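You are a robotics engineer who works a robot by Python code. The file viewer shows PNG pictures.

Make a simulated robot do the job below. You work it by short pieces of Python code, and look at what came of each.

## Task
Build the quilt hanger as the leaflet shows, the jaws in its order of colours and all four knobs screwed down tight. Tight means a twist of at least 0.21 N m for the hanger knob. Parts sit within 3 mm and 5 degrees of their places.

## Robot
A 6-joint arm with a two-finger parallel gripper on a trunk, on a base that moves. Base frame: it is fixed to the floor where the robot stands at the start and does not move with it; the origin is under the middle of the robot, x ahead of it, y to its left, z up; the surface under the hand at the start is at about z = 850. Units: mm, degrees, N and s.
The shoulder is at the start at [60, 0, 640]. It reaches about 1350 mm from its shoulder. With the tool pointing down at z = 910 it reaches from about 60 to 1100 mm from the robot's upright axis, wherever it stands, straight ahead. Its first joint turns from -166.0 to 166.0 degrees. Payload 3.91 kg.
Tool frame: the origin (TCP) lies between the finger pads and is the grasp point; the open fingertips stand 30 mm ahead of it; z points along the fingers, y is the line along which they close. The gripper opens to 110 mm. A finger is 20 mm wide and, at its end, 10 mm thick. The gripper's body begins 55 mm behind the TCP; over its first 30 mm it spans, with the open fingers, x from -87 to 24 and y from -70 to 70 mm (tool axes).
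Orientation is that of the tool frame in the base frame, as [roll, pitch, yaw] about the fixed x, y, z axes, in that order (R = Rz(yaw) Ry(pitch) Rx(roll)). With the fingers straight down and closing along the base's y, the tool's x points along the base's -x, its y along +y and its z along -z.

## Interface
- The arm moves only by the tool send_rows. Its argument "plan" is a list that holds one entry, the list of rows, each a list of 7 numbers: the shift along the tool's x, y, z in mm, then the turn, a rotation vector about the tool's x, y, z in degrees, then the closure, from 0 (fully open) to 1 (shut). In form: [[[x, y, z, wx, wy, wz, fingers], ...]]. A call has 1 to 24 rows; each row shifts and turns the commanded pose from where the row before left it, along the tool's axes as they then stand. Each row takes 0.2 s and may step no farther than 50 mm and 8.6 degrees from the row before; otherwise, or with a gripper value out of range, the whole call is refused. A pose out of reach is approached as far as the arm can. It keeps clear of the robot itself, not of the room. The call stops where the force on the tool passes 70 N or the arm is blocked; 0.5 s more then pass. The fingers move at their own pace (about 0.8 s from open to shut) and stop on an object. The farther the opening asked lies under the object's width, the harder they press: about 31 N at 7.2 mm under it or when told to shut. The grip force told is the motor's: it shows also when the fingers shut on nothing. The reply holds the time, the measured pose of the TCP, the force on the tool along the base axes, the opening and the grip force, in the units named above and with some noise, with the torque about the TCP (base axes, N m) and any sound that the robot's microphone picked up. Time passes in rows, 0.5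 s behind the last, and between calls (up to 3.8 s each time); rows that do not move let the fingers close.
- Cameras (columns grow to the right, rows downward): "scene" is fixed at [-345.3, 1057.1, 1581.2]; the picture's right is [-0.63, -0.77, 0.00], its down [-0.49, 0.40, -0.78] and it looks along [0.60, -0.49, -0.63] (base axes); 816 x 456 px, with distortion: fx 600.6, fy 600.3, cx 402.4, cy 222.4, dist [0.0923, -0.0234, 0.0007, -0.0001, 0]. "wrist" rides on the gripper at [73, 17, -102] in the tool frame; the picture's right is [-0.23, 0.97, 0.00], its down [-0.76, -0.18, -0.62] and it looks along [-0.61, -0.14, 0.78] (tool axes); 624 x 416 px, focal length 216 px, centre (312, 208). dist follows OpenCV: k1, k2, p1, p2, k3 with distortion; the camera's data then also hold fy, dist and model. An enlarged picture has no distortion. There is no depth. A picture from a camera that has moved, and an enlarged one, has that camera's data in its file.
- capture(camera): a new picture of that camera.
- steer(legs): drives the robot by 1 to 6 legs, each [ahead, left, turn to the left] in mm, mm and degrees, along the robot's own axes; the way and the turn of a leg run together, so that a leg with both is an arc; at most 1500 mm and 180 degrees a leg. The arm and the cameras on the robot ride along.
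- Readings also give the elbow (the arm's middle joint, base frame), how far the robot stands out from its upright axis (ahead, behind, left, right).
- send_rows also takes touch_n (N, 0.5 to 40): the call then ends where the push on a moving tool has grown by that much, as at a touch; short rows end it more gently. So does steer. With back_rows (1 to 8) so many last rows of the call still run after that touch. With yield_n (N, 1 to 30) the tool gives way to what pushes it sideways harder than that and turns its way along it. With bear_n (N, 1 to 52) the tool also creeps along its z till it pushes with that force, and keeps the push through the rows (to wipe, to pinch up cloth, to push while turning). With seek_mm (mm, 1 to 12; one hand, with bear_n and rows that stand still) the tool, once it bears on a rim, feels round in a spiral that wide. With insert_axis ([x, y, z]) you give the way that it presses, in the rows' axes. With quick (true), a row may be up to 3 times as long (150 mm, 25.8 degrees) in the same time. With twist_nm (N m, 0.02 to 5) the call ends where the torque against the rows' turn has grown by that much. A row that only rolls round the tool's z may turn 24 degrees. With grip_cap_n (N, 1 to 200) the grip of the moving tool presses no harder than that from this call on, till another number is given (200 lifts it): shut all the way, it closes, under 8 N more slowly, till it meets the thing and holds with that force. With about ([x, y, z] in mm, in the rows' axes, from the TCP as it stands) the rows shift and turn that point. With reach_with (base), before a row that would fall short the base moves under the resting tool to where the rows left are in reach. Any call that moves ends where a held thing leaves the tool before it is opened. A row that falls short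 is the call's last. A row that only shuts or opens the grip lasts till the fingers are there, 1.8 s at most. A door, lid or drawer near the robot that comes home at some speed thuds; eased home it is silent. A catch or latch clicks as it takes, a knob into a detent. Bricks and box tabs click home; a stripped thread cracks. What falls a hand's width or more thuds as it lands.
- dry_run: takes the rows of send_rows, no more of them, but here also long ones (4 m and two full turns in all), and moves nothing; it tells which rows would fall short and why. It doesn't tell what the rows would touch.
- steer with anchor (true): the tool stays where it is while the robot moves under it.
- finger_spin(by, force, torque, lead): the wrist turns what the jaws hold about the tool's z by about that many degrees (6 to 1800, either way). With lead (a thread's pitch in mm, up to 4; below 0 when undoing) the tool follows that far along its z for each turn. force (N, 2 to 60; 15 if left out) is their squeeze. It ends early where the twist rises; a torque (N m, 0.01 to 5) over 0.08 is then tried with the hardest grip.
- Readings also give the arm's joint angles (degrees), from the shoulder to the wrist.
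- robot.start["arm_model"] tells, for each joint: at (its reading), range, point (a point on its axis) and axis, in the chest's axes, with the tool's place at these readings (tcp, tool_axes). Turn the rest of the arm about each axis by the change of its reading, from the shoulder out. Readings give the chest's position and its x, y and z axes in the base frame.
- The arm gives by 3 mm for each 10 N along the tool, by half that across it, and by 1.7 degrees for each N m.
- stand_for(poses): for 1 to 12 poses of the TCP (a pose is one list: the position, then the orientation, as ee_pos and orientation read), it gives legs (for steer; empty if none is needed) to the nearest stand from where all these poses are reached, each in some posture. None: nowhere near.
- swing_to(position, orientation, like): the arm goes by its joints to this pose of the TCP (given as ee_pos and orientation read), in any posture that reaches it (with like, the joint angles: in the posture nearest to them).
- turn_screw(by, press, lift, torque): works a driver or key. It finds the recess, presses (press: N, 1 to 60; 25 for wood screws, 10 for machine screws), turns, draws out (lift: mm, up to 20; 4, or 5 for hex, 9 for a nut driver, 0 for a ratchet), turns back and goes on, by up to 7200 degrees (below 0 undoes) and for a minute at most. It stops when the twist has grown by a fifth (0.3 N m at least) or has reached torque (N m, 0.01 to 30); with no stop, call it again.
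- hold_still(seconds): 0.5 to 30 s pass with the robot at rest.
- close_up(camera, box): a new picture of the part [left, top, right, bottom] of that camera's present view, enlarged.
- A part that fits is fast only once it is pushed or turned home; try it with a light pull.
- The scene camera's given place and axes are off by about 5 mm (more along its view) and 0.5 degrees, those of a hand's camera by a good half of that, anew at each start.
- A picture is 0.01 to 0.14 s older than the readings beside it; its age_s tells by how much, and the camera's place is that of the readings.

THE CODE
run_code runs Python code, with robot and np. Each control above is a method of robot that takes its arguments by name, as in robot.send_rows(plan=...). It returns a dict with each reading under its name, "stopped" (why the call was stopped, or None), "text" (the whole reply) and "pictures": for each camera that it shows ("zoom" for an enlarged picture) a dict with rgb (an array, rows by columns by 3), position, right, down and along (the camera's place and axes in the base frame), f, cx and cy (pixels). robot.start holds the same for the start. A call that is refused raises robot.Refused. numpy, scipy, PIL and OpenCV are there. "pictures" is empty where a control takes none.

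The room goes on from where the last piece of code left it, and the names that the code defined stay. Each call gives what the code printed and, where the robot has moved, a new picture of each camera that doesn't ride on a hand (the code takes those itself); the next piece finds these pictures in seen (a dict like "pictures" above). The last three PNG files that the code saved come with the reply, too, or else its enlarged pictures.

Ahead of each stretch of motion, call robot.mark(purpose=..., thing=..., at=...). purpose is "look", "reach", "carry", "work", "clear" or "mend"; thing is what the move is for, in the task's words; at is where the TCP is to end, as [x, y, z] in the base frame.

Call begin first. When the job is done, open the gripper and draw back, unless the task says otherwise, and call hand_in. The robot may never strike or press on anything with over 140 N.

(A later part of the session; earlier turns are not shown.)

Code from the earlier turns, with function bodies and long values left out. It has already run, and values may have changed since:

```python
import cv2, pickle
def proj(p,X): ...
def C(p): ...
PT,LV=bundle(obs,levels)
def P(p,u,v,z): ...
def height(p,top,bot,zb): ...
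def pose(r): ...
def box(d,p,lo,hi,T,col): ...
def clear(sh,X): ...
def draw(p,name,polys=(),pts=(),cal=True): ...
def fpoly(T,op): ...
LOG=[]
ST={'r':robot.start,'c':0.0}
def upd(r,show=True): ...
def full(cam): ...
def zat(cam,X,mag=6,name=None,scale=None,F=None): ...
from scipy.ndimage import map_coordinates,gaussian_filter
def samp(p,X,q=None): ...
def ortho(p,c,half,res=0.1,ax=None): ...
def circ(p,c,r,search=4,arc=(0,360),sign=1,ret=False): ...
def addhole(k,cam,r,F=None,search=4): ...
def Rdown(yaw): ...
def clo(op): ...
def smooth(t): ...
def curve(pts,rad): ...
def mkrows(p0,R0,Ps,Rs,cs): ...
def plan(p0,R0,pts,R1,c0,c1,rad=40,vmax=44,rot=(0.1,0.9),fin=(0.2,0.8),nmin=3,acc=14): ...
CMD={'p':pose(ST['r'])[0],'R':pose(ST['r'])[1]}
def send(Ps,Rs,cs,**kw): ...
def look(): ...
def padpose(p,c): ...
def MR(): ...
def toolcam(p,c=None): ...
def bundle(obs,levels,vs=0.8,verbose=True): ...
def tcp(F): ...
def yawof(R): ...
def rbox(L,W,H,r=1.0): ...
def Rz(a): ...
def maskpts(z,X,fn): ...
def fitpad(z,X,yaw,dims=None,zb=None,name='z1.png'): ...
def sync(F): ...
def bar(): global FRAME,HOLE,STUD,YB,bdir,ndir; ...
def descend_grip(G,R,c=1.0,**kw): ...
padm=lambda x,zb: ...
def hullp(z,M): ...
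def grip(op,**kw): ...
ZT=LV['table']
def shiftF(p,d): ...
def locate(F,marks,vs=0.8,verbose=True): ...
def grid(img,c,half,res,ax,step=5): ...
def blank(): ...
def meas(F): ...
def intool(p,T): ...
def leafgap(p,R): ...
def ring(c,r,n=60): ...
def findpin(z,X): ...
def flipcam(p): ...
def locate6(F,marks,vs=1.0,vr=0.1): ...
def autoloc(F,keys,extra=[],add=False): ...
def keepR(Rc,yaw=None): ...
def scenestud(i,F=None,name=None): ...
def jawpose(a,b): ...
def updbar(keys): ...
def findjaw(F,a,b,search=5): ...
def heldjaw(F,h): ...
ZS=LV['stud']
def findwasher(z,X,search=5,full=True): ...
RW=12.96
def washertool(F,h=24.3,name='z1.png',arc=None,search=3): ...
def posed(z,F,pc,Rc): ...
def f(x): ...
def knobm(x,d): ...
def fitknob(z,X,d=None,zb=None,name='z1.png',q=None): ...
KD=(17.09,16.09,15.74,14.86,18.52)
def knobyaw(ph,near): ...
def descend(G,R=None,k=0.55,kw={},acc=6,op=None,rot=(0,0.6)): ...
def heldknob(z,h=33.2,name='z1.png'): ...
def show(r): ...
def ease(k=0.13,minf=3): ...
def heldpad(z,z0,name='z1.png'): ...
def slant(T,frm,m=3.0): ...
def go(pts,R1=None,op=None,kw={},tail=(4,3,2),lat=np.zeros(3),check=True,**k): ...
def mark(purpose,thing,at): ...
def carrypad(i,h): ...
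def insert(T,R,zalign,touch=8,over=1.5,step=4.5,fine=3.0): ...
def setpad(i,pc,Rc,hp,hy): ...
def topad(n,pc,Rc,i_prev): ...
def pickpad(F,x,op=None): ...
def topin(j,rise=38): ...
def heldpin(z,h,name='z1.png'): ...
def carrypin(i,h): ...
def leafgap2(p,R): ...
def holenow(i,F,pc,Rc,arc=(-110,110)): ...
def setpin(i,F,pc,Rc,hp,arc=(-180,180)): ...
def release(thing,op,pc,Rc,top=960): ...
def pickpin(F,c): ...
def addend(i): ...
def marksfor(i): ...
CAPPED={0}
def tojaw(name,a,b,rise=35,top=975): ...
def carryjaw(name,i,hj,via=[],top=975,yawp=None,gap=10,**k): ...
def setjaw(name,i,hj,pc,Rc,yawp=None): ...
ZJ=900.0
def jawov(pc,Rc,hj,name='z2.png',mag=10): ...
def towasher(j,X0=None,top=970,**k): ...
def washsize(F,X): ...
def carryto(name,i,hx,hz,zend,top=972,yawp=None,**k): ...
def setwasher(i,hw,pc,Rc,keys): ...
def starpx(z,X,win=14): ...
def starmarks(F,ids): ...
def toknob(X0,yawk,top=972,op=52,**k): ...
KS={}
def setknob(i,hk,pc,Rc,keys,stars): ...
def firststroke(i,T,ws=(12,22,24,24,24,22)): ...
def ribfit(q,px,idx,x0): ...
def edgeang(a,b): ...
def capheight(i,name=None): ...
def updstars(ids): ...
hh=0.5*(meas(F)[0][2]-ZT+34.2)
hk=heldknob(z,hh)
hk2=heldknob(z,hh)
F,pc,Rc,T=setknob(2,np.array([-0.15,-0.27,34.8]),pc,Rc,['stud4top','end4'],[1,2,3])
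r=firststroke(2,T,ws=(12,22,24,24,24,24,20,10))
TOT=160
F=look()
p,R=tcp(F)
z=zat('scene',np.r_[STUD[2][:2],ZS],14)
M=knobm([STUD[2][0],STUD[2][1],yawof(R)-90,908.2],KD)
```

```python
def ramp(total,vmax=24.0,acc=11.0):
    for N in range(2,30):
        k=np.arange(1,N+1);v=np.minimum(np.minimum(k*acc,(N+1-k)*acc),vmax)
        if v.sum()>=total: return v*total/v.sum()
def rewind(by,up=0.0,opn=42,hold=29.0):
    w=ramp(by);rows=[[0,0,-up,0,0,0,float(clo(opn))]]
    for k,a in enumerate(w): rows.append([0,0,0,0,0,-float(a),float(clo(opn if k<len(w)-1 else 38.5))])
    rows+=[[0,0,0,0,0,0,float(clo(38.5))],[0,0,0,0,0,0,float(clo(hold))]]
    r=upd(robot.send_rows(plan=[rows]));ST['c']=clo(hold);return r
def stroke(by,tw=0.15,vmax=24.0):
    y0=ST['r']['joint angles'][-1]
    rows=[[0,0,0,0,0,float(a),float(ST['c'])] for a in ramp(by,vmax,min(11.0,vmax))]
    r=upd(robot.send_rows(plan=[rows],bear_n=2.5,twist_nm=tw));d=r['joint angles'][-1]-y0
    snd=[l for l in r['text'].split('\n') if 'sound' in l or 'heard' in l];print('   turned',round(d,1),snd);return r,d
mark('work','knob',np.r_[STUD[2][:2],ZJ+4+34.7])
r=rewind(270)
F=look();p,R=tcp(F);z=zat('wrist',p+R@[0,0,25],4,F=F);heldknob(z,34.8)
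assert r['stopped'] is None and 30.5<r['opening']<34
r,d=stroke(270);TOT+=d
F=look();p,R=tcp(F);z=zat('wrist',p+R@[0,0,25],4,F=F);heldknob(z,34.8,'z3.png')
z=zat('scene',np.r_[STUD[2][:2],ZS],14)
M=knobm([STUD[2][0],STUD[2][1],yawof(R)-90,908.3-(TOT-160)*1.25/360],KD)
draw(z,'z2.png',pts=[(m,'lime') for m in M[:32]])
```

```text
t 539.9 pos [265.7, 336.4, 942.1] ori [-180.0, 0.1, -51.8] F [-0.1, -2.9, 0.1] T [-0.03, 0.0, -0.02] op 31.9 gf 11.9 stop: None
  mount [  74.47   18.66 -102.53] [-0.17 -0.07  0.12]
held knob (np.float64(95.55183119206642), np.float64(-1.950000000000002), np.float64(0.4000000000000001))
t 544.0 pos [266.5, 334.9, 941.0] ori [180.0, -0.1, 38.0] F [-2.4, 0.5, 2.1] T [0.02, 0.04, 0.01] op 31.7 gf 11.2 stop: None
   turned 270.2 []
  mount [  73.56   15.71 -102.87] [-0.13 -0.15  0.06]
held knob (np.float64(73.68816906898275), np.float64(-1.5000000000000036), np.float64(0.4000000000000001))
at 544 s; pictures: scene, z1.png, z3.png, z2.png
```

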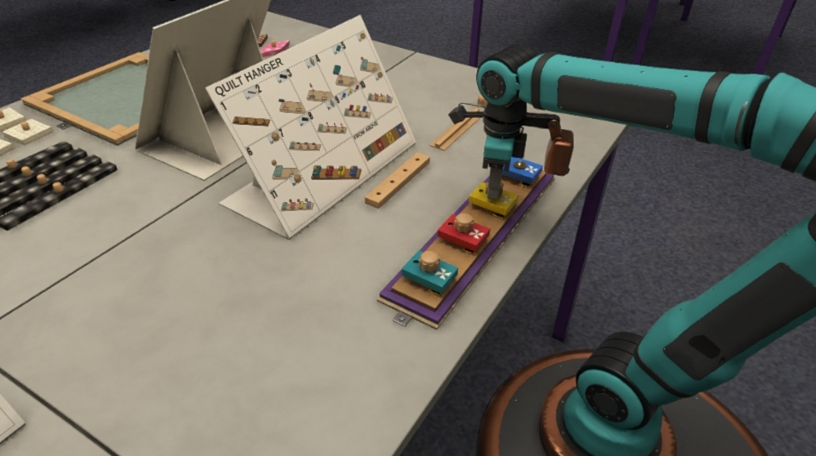

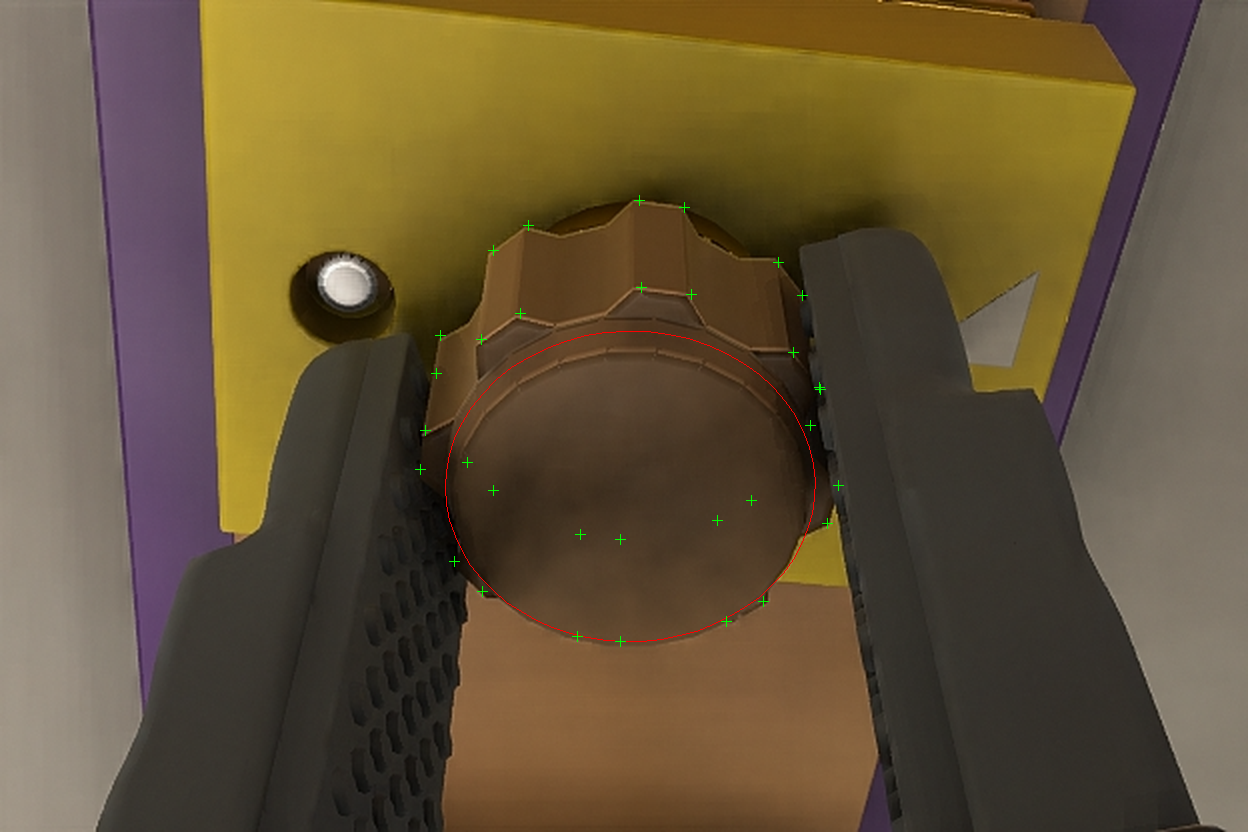

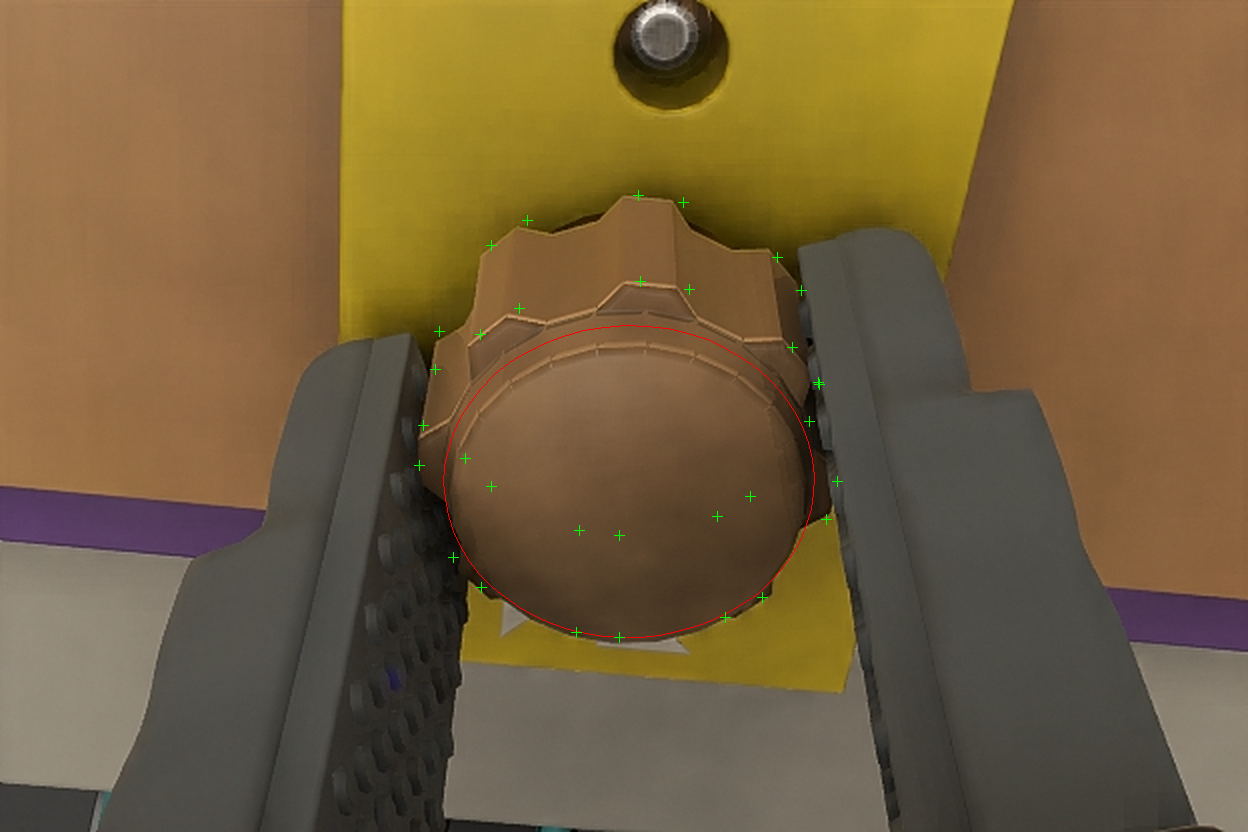

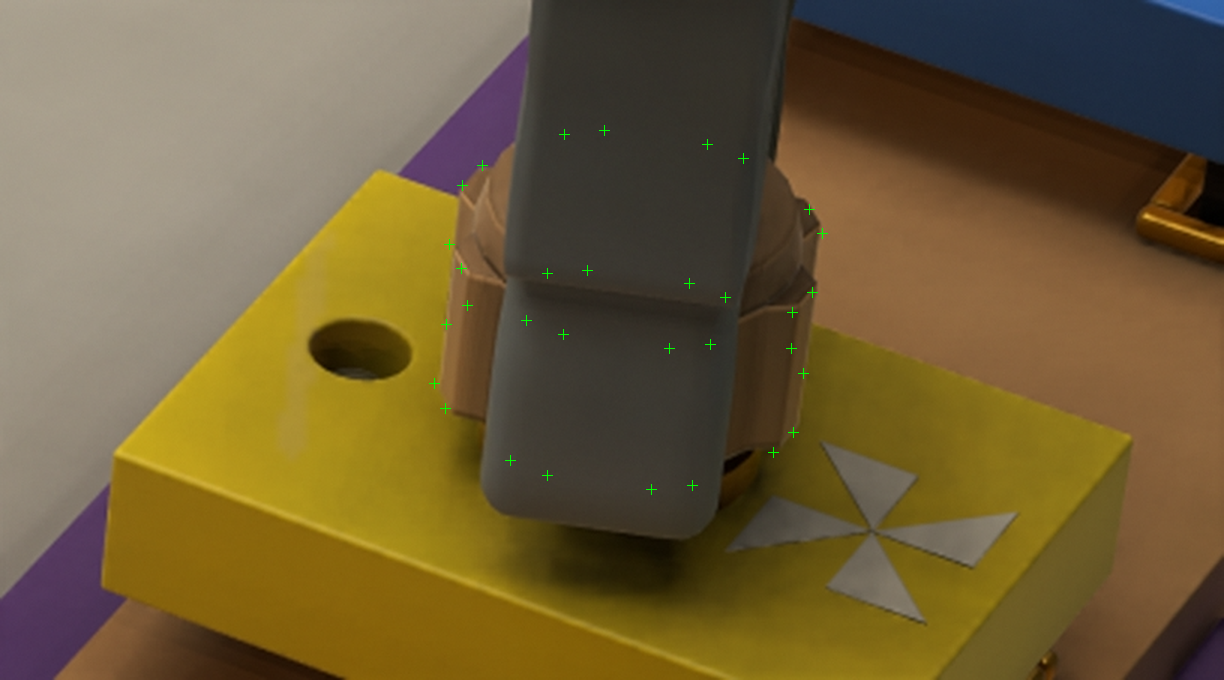

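```python
def rundown(n,TOT,h0=34.5):
    for k in range(n):
        zt=908.3-(TOT-160)*1.25/360+h0;dz=zt-ST['r']['ee_pos'][2]-0.6
        r=rewind(270,up=float(np.clip(1.0+0.5*dz,0,2.2)),hold=28.4)
        assert r['stopped'] is None and 30.5<r['opening']<34
        r,d=stroke(270);TOT+=d
        assert np.abs(r['contact_force']).max()<15
        if r['stopped']: break
    return TOT
TOT=rundown(3,TOT);print(TOT)
F=look();p,R=tcp(F);z=zat('wrist',p+R@[0,0,25],4,F=F);heldknob(z,34.0,'z3.png')
z=zat('scene',np.r_[STUD[2][:2],ZS],14)
M=knobm([STUD[2][0],STUD[2][1],yawof(R)-90,908.3-(TOT-160)*1.25/360],KD)
draw(z,'z2.png',pts=[(m,'lime') for m in M[:32]])
```

```text
t 547.9 pos [266.9, 334.6, 941.5] ori [179.9, 0.1, -51.6] F [-1.3, 0.0, 2.6] T [-0.04, 0.0, -0.01] op 31.7 gf 12.3 stop: None
t 552.0 pos [265.8, 336.9, 939.5] ori [-180.0, -0.3, 38.2] F [0.5, 3.7, 2.3] T [0.07, 0.0, 0.0] op 31.3 gf 11.4 stop: None
   turned 270.1 []
t 556.1 pos [265.7, 336.5, 940.0] ori [-179.9, -0.1, -51.6] F [1.0, -0.6, 0.4] T [-0.02, -0.02, 0.01] op 31.3 gf 12.2 stop: None
t 560.2 pos [265.8, 336.9, 939.0] ori [-179.8, 0.0, 38.2] F [2.8, 1.6, 3.2] T [0.01, -0.02, 0.01] op 31.3 gf 12.4 stop: None
   turned 270.3 []
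t 564.3 pos [265.3, 337.1, 939.8] ori [180.0, 0.2, -51.8] F [-1.5, 0.4, -0.5] T [0.02, 0.03, 0.01] op 31.3 gf 12.6 stop: None
t 568.4 pos [265.3, 335.5, 940.3] ori [179.8, 0.1, 38.3] F [-0.9, -1.4, 1.8] T [-0.04, -0.05, 0.05] op 31.3 gf 12.0 stop: None
   turned 270.1 []
1240.6999999999998
  mount [  73.66   17.39 -102.47] [-0.16 -0.1   0.02]
held knob (np.float64(47.85500468901633), np.float64(-0.15000000000000835), np.float64(0.0))
at 568 s; pictures: scene, z3.png, z2.png
```

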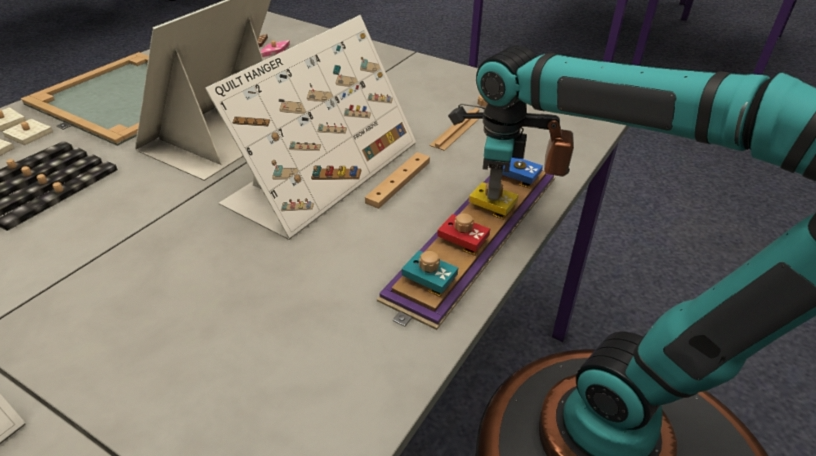

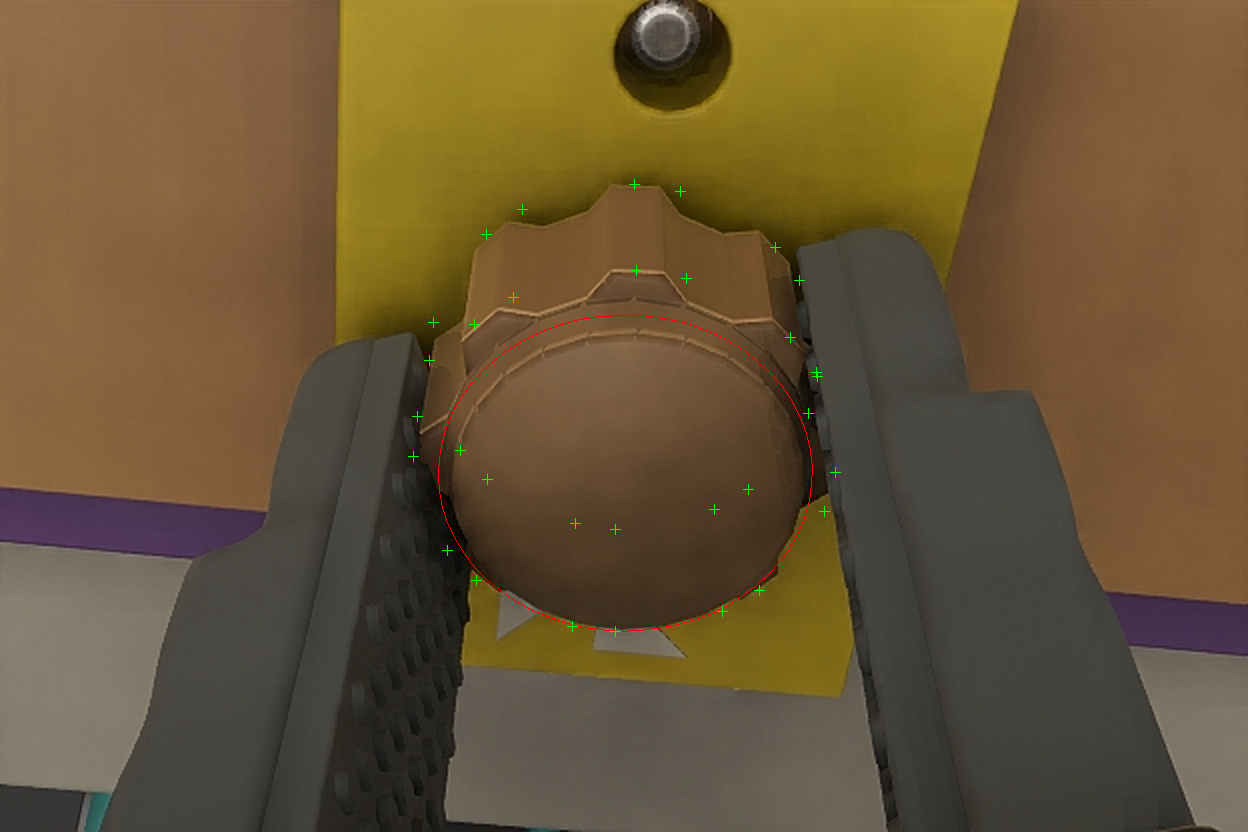

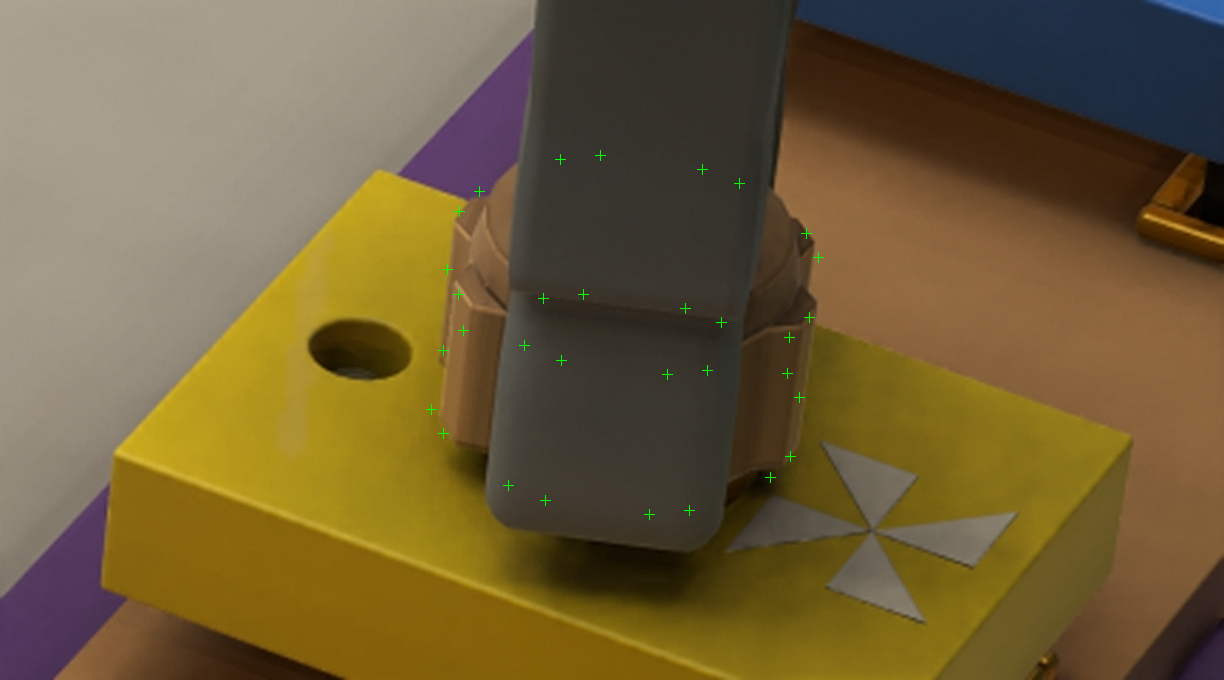

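```python
r=rewind(277,up=0.6,hold=27.6)
r,d=stroke(276,tw=0.1,vmax=12.0);TOT+=d;print(TOT)
F=look();p,R=tcp(F);z=zat('wrist',p+R@[0,0,25],4,F=F);heldknob(z,34.0,'z3.png')
z=zat('scene',np.r_[STUD[2][:2],ZS],14)
M=knobm([STUD[2][0],STUD[2][1],yawof(R)-90,903.8],KD)
draw(z,'z2.png',pts=[(m,'lime') for m in M[:32]])
```

```text
t 572.6 pos [266.4, 336.5, 939.6] ori [-179.9, -0.3, -44.6] F [3.0, 0.7, -0.4] T [-0.02, 0.0, 0.03] op 31.8 gf 18.9 stop: None
t 577.4 pos [266.1, 335.7, 937.5] ori [179.8, 0.1, 102.7] F [2.6, 1.6, 0.6] T [-0.07, -0.02, -0.09] op 31.4 gf 16.8 stop: stopped in row 19: the torque grew by the amount asked; the commanded pose is now the measured one
   turned 212.8 []
1453.4999999999998
  mount [  73.75   17.54 -104.87] [-0.06 -0.05  0.03]
held knob (np.float64(46.331573859594585), np.float64(-1.0000000000000053), np.float64(0.0))
at 577 s; pictures: scene, z3.png, z2.png
```

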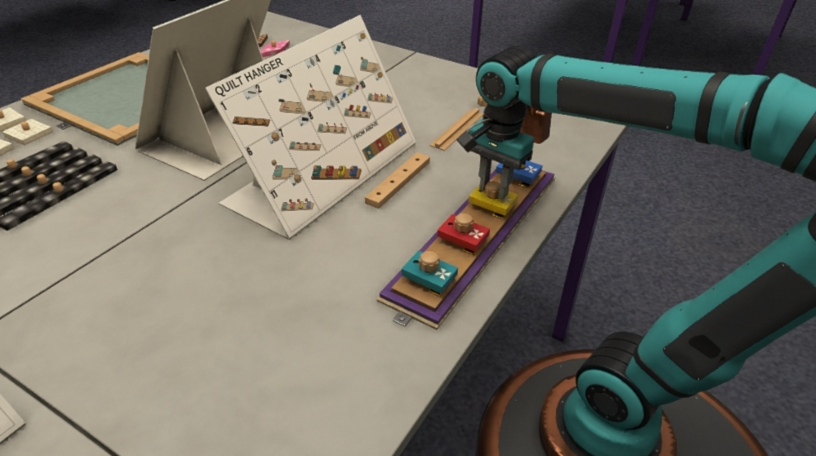

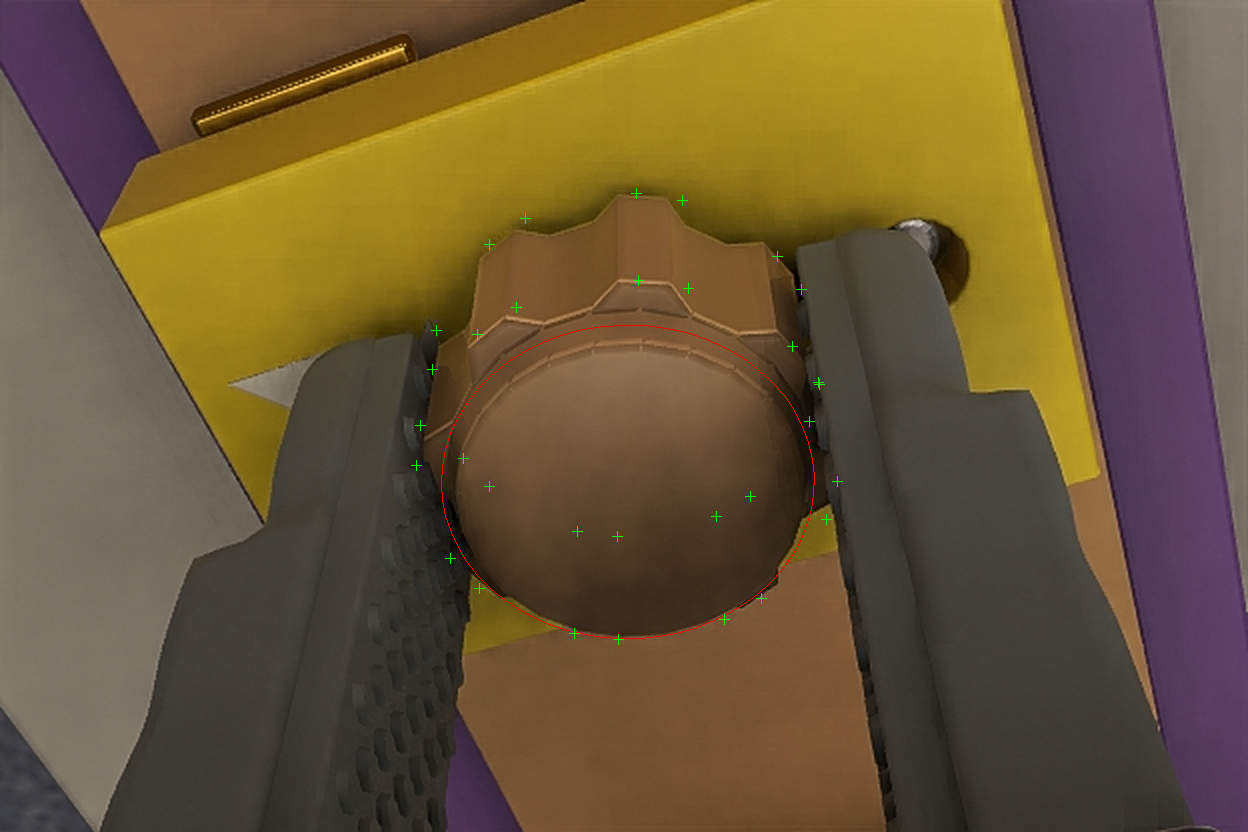

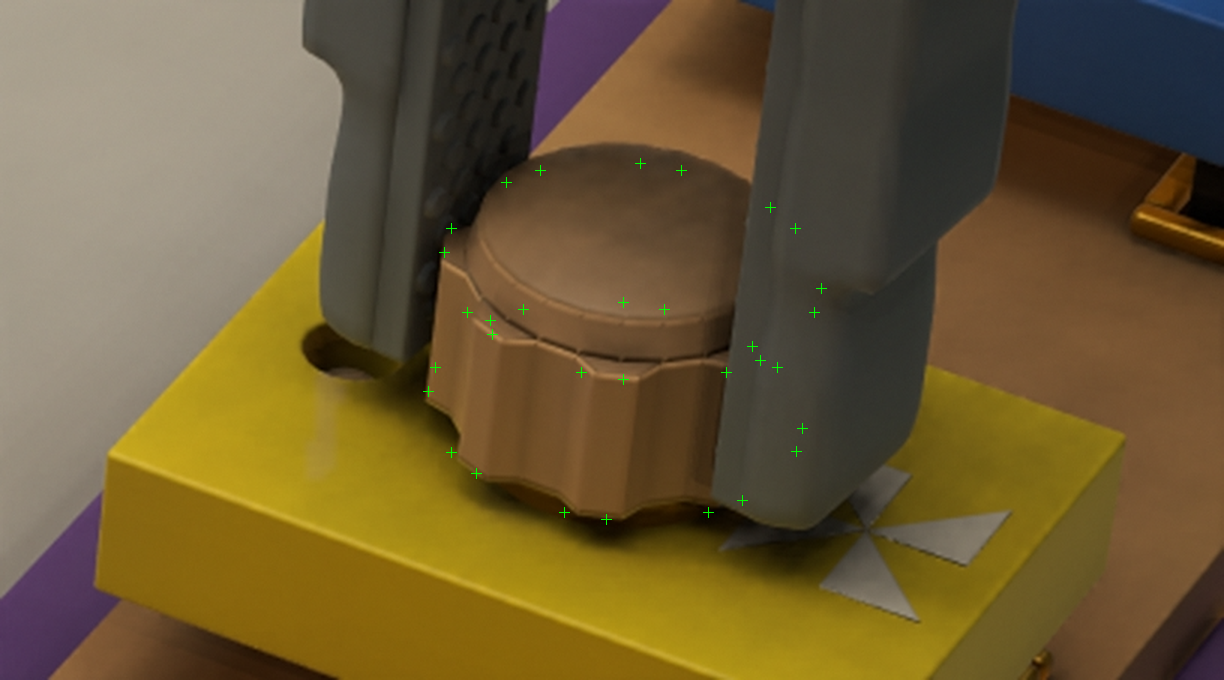

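```python
def phase(F,name='z3.png'):
    """rib phase in the tool, from the bright upper rib edges"""
    p,R=tcp(F);z=zat('wrist',p+R@[0,0,25],4,F=F);q=C(flipcam(z));s_=z['scale']
    g=gaussian_filter(cv2.resize(z['rgb'],None,fx=s_,fy=s_,interpolation=cv2.INTER_CUBIC).astype(float).sum(-1),1.0)
    gy,gx=np.gradient(g);gm=gaussian_filter(np.hypot(gx,gy),1.2)
    def pts(x):
        M=knobm(x,KD);out=[]
        for k in range(8):
            a,b=2*k+1,(2*k+2)%16;ang=(x[2]+45*k+22.5+180)%360-180
            if abs(ang-12)<62:
                for o in(0,16): out+=[M[a+o]*(1-t)+M[b+o]*t for t in np.linspace(0,1,5)]
                for e in(a,b): out+=[M[e]*(1-t)+M[e+16]*t for t in np.linspace(.1,.9,5)]
        return np.array(out)
    def sc(x):
        uv=proj(q,pts(x));return -np.sqrt(map_coordinates(gm,[uv[:,1],uv[:,0]],order=1)).mean()
    c=sorted((sc([dx,dy,ph,-34]),dx,dy,ph) for dx in np.arange(-2.4,1.6,0.4) for dy in(-0.1,0.3,0.7) for ph in np.arange(-22,23,1.5))[:3]
    from scipy.optimize import minimize
    b=min((minimize(sc,[*x[1:],-34],method='Nelder-Mead',options=dict(initial_simplex=np.r_[[[*x[1:],-34]],np.array([*x[1:],-34])+np.diag([.3,.3,1,.5])])) for x in c),key=lambda s:s.fun)
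    draw(flipcam(z),name,pts=[(m,'lime') for m in knobm(b.x,KD)[:32]]);print('   phase',b.x,'yaw',yawof(R),'abs',(b.x[2]+yawof(R))%45);return b.x
ph0=phase(F)
def snug(target=0.32,rate=1.2):
    r=upd(robot.send_rows(plan=[[[0,0,0,0,0,0.4,float(clo(22))]]]));ST['c']=clo(22)
    t0=r['ft_torque'][2];y0=r['joint angles'][-1]
    r=upd(robot.send_rows(plan=[[[0,0,0,0,0,rate,float(ST['c'])]]*24],twist_nm=round(target-t0,3)))
    print('start torque',t0,'rolled',r['joint angles'][-1]-y0,[l for l in r['text'].split('\n') if 'sound' in l or 'heard' in l]);return r
r=snug()
F=look();ph1=phase(F,'z1.png')
```

```text
phase [ -1.09  -0.12   6.5  -33.97] yaw 102.70720069524992 abs 19.20720767854533
t 578.0 pos [266.1, 335.7, 937.5] ori [179.8, 0.1, 102.9] F [0.4, -1.9, 0.4] T [0.0, 0.01, 0.0] op 31.4 gf 30.4 stop: None
t 584.7 pos [265.9, 335.5, 937.4] ori [179.8, -0.1, 74.8] F [3.3, 0.0, 0.0] T [0.02, -0.07, 0.34] op 31.4 gf 29.9 stop: None
start torque 0.0 rolled 28.10000000000001 []
  mount [  73.5    16.19 -104.02] [-0.26 -0.13  0.1 ]
   phase [ -1.65   0.23   6.5  -35.35] yaw 74.73679520793186 abs 36.23680383292968
at 585 s; pictures: scene, z3.png, z1.png
```

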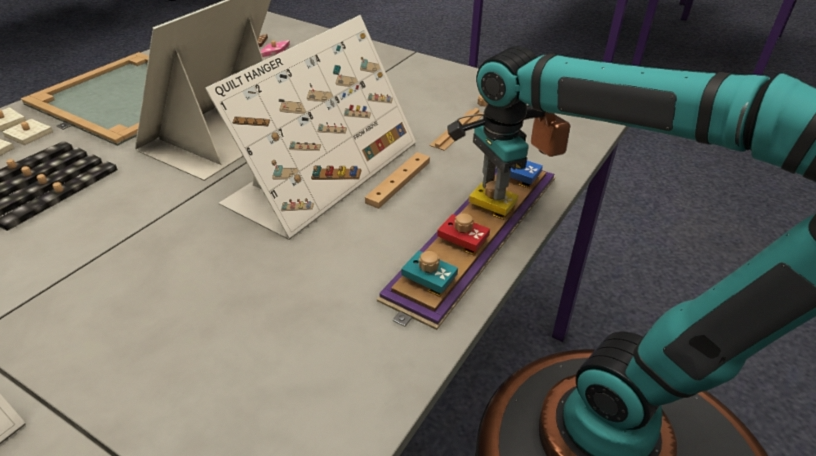

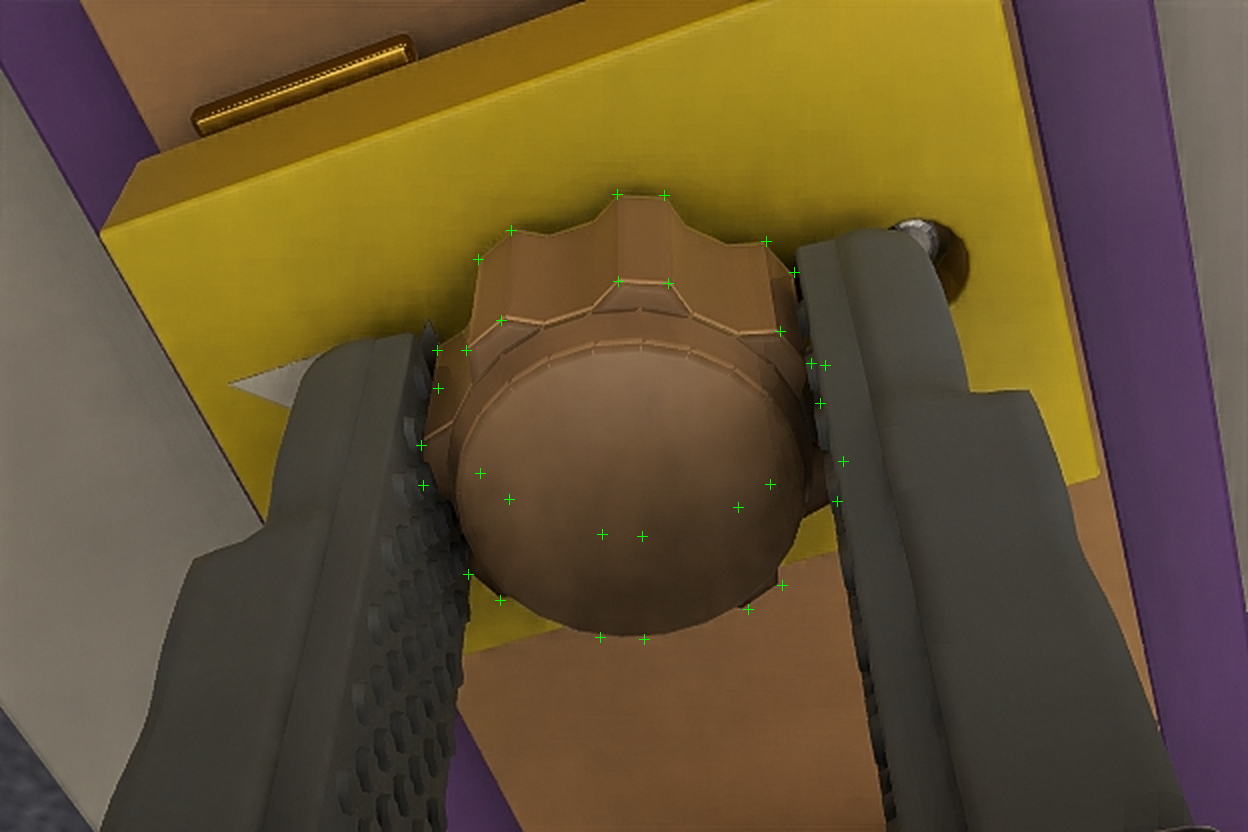

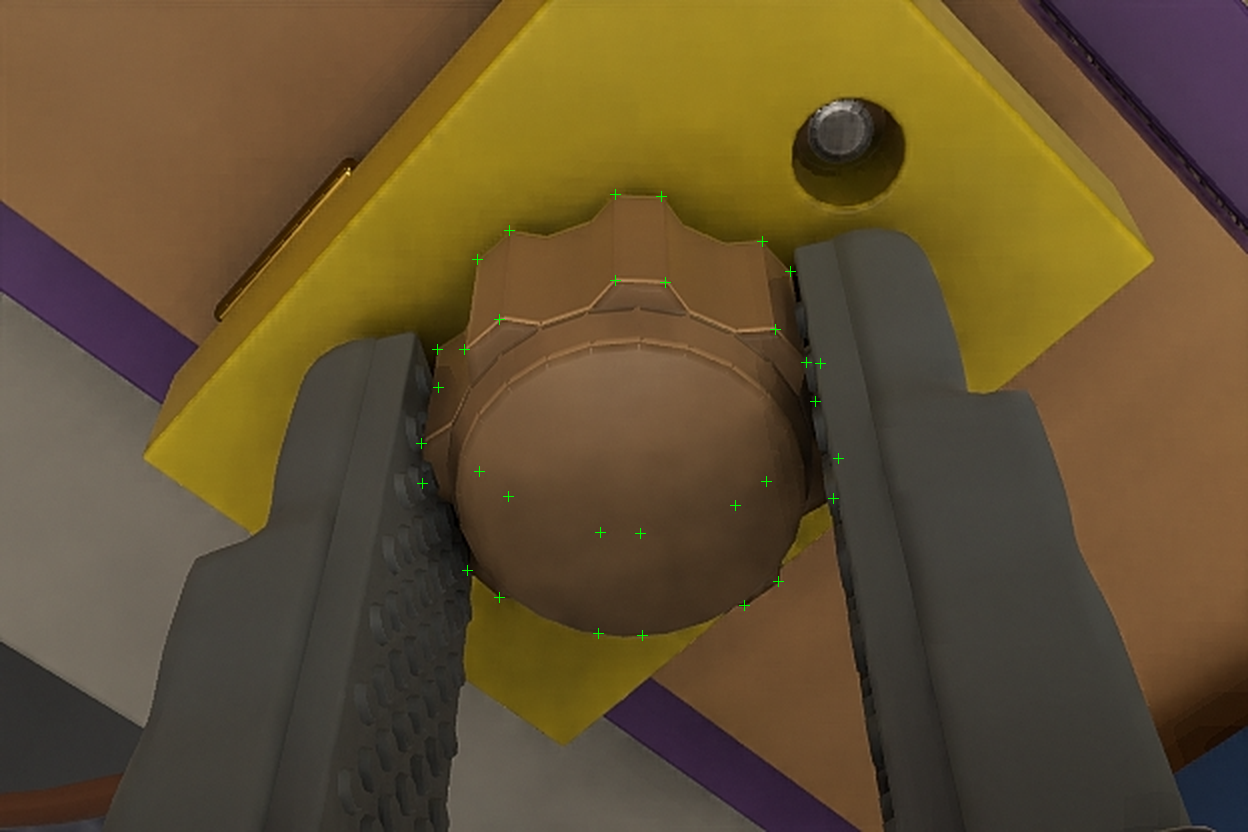

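```python
from scipy.optimize import minimize
def scenephase(i,name,Fs=None):
    z=zat('scene',np.r_[STUD[i][:2],ZS+2],14);q=C(z);s_=z['scale']
    g=gaussian_filter(cv2.resize(z['rgb'],None,fx=s_,fy=s_,interpolation=cv2.INTER_CUBIC).astype(float).sum(-1),1.0)
    gy,gx=np.gradient(g);gm=gaussian_filter(np.hypot(gx,gy),1.2)
    d=q['position']-STUD[i];a0=np.degrees(np.arctan2(d[1],d[0]))
    def pts(x,ks):
        M=knobm(x,KD);out=[]
        for k in ks:
            a,b=2*k+1,(2*k+2)%16
            for o in(0,16): out+=[M[a+o]*(1-t)+M[b+o]*t for t in np.linspace(0,1,5)]
            for e in(a,b): out+=[M[e]*(1-t)+M[e+16]*t for t in np.linspace(.1,.9,5)]
        return np.array(out)
    def sc(x,ks):
        uv=proj(q,pts(x,ks));return -np.sqrt(map_coordinates(gm,[uv[:,1],uv[:,0]],order=1)).mean()
    ksof=lambda ph:[k for k in range(8) if abs((ph+45*k+22.5-a0+180)%360-180)<67.5]
    o=STUD[i]
    c=sorted((sc([o[0]+dx,o[1]+dy,ph,903.8],ksof(ph)),o[0]+dx,o[1]+dy,ph) for dx in np.arange(-1.5,1.6,0.5) for dy in np.arange(-1.5,1.6,0.5) for ph in np.arange(0,45,2.))[:3]
    b=min((minimize(lambda y:sc([*y,903.8],ksof(x[3])),x[1:],method='Nelder-Mead',options=dict(initial_simplex=np.r_[[x[1:]],np.array(x[1:])+np.diag([.3,.3,1])])) for x in c),key=lambda s:s.fun)
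    draw(z,name,pts=[(m,'lime') for m in knobm([*b.x,903.8],KD)[:32]]);print(i,b.x[:2]-o[:2],'phase',b.x[2]%45);return b.x
scenephase(0,'z1.png');scenephase(1,'z2.png')
for l in LOG:
    if 68<l['t']<200: print(l['t'],l['ee_pos'],l['orientation'],l['ft_torque'],l['opening'],str(l['stopped'])[:40])
```

```text
0 [0.15 0.26] phase 37.92425498159294
1 [0.2  0.08] phase 40.91443813171945
72.6 [362.9, 34.4, 911.7] [180.0, 0.4, -162.0] [-0.01, -0.02, 0.01] 52.1 None
74.5 [368.3, 30.5, 881.6] [179.8, 0.3, -151.6] [0.01, 0.02, -0.02] 52.1 None
75.0 [368.5, 30.5, 881.2] [179.8, 0.3, -151.6] [0.03, -0.03, -0.03] 31.5 None
79.6 [190.4, 564.4, 953.9] [180.0, -0.1, -161.6] [0.01, -0.03, -0.01] 31.5 None
81.4 [190.8, 565.6, 941.5] [180.0, -0.1, -161.6] [-0.02, -0.05, 0.02] 30.9 stopped in row 6: the force on the tool 
84.0 [189.0, 563.5, 940.9] [-179.9, 0.1, 70.6] [-0.17, 0.15, 0.04] 30.9 None
84.3 [189.0, 563.5, 940.9] [-179.9, 0.1, 70.5] [-0.19, 0.13, 0.0] 30.9 None
142.8 [191.0, 564.6, 938.0] [179.5, 0.2, 80.6] [0.0, -0.02, -0.02] 48.7 None
197.1 [188.7, 564.2, 937.2] [-179.7, 0.3, -133.5] [-0.01, 0.01, 0.02] 48.4 the twist at the wrist rose to the torqu
at 585 s; pictures: z1.png, z2.png
```

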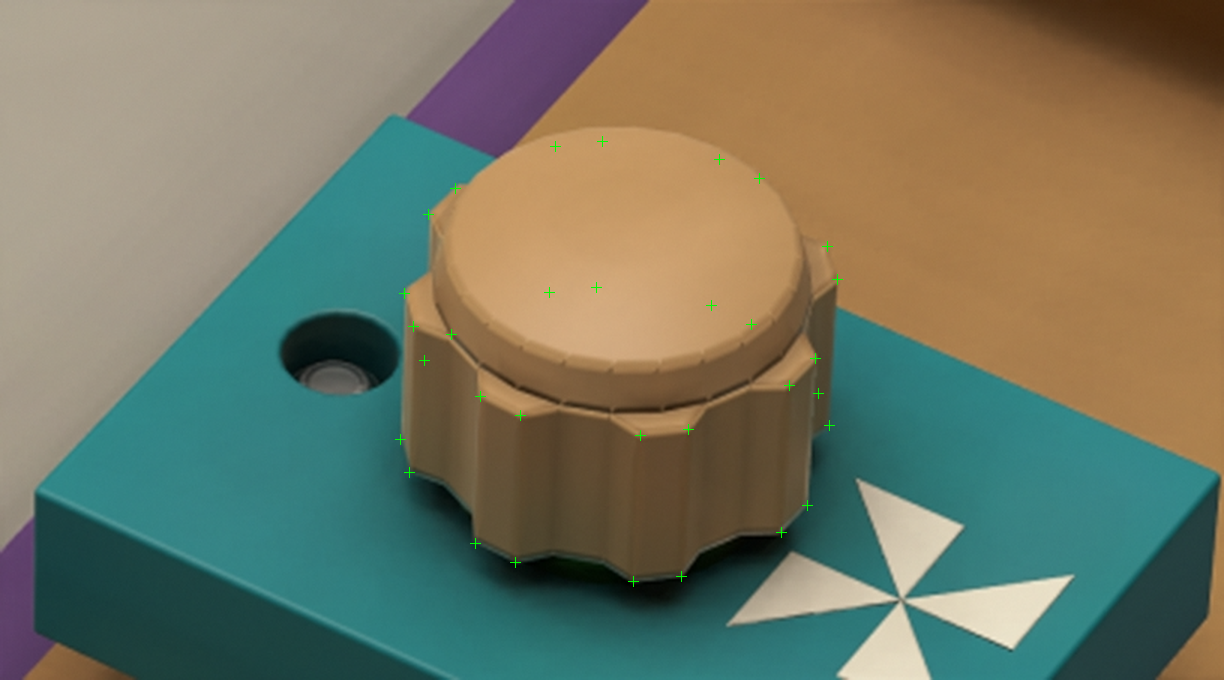

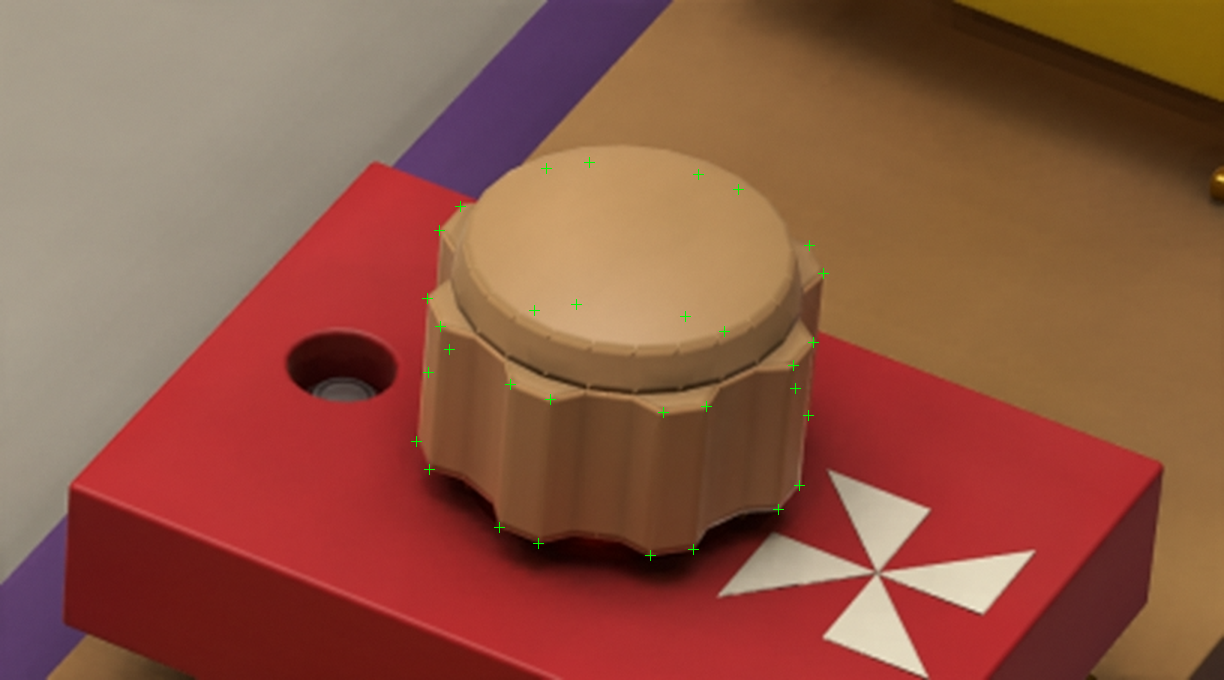

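```python
pc,Rc=meas(F)
release('knob',50,pc,Rc)
yk=knobyaw(KS['D'][2]+1,172);print(yk)
F,kk=toknob(KS['D'][:2]+[-0.3,0.8],yk,op=50,top=975,rot=(0.15,0.9))
CAPPED.add(2)
e0={k:PT[k].copy() for k in PT if k.startswith('end')}
for i in range(4): addend(i)
for k in e0: print(k,PT[k]-e0[k])
print(circ(zat('scene',PT['stud4top'],10),PT['stud4top'],3,1.6,sign=0),PT['stud4top'])
updstars(range(4))
k3=scenephase(2,'z2.png')
```

```text
t 585.2 pos [265.1, 336.7, 938.3] ori [179.6, 0.0, 74.3] F [-0.5, -0.6, 1.1] T [-0.02, -0.02, 0.01] op 50.2 gf 0.1 stop: None
  rows 1 meas-cmd [-0.41  0.85 -0.26] [-0.04 -0.09 -0.44]
   ['mean force: [0.91, 0.46, -0.38]', "joints allow a turn about the tool's z of: [50.0, -280.0]"]
169.49626753097567
  leaflet gap 150 rows 22
t 590.4 pos [604.3, 10.9, 915.1] ori [179.8, 0.0, 168.7] F [0.5, 0.6, 0.5] T [0.01, -0.02, 0.02] op 50.2 gf 0.0 stop: None
  rows 22 meas-cmd [-1.93 -3.44 -1.48] [ 0.2  -0.04 -0.8 ]
   ["joints allow a turn about the tool's z of: [180.0, -160.0]"]
  mount [  74.54   16.16 -103.34] [-0.09 -0.04  0.  ]
[-3.61 -4.04 -0.43]
knob [606.26  14.66  33.69] rms 0.53
end1 [-0.7   0.46  0.  ] 4.836040665724462 0.04068476194001658
end2 [-0.35  1.02  0.  ] 4.780078083183595 0.03703107355673074
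end3 [ 0.18 -0.17  0.  ] 4.754838120825422 0.04330267361109108
end4 [0.54 0.08 0.  ] 4.764234916185018 0.03988265769434607
end1 [0.24 0.25 0.  ]
end2 [0.19 0.11 0.  ]
end3 [-0.01  0.2   0.  ]
end4 [-0.16  0.07  0.  ]
(array([303.9 , 220.38, 910.88]), np.float64(2.9787062167336202), 0.04573219020900843) [304.06 220.23 910.88]
star 0 [0.29 0.23 0.  ]
star 1 [0.   0.33 0.  ]
star 2 [-0.12  0.3   0.  ]
star 3 [-0.19  0.2   0.  ]
2 [-0.16  0.2 ] phase 35.272321128611914
at 590 s; pictures: scene, z1.png, z2.png
```

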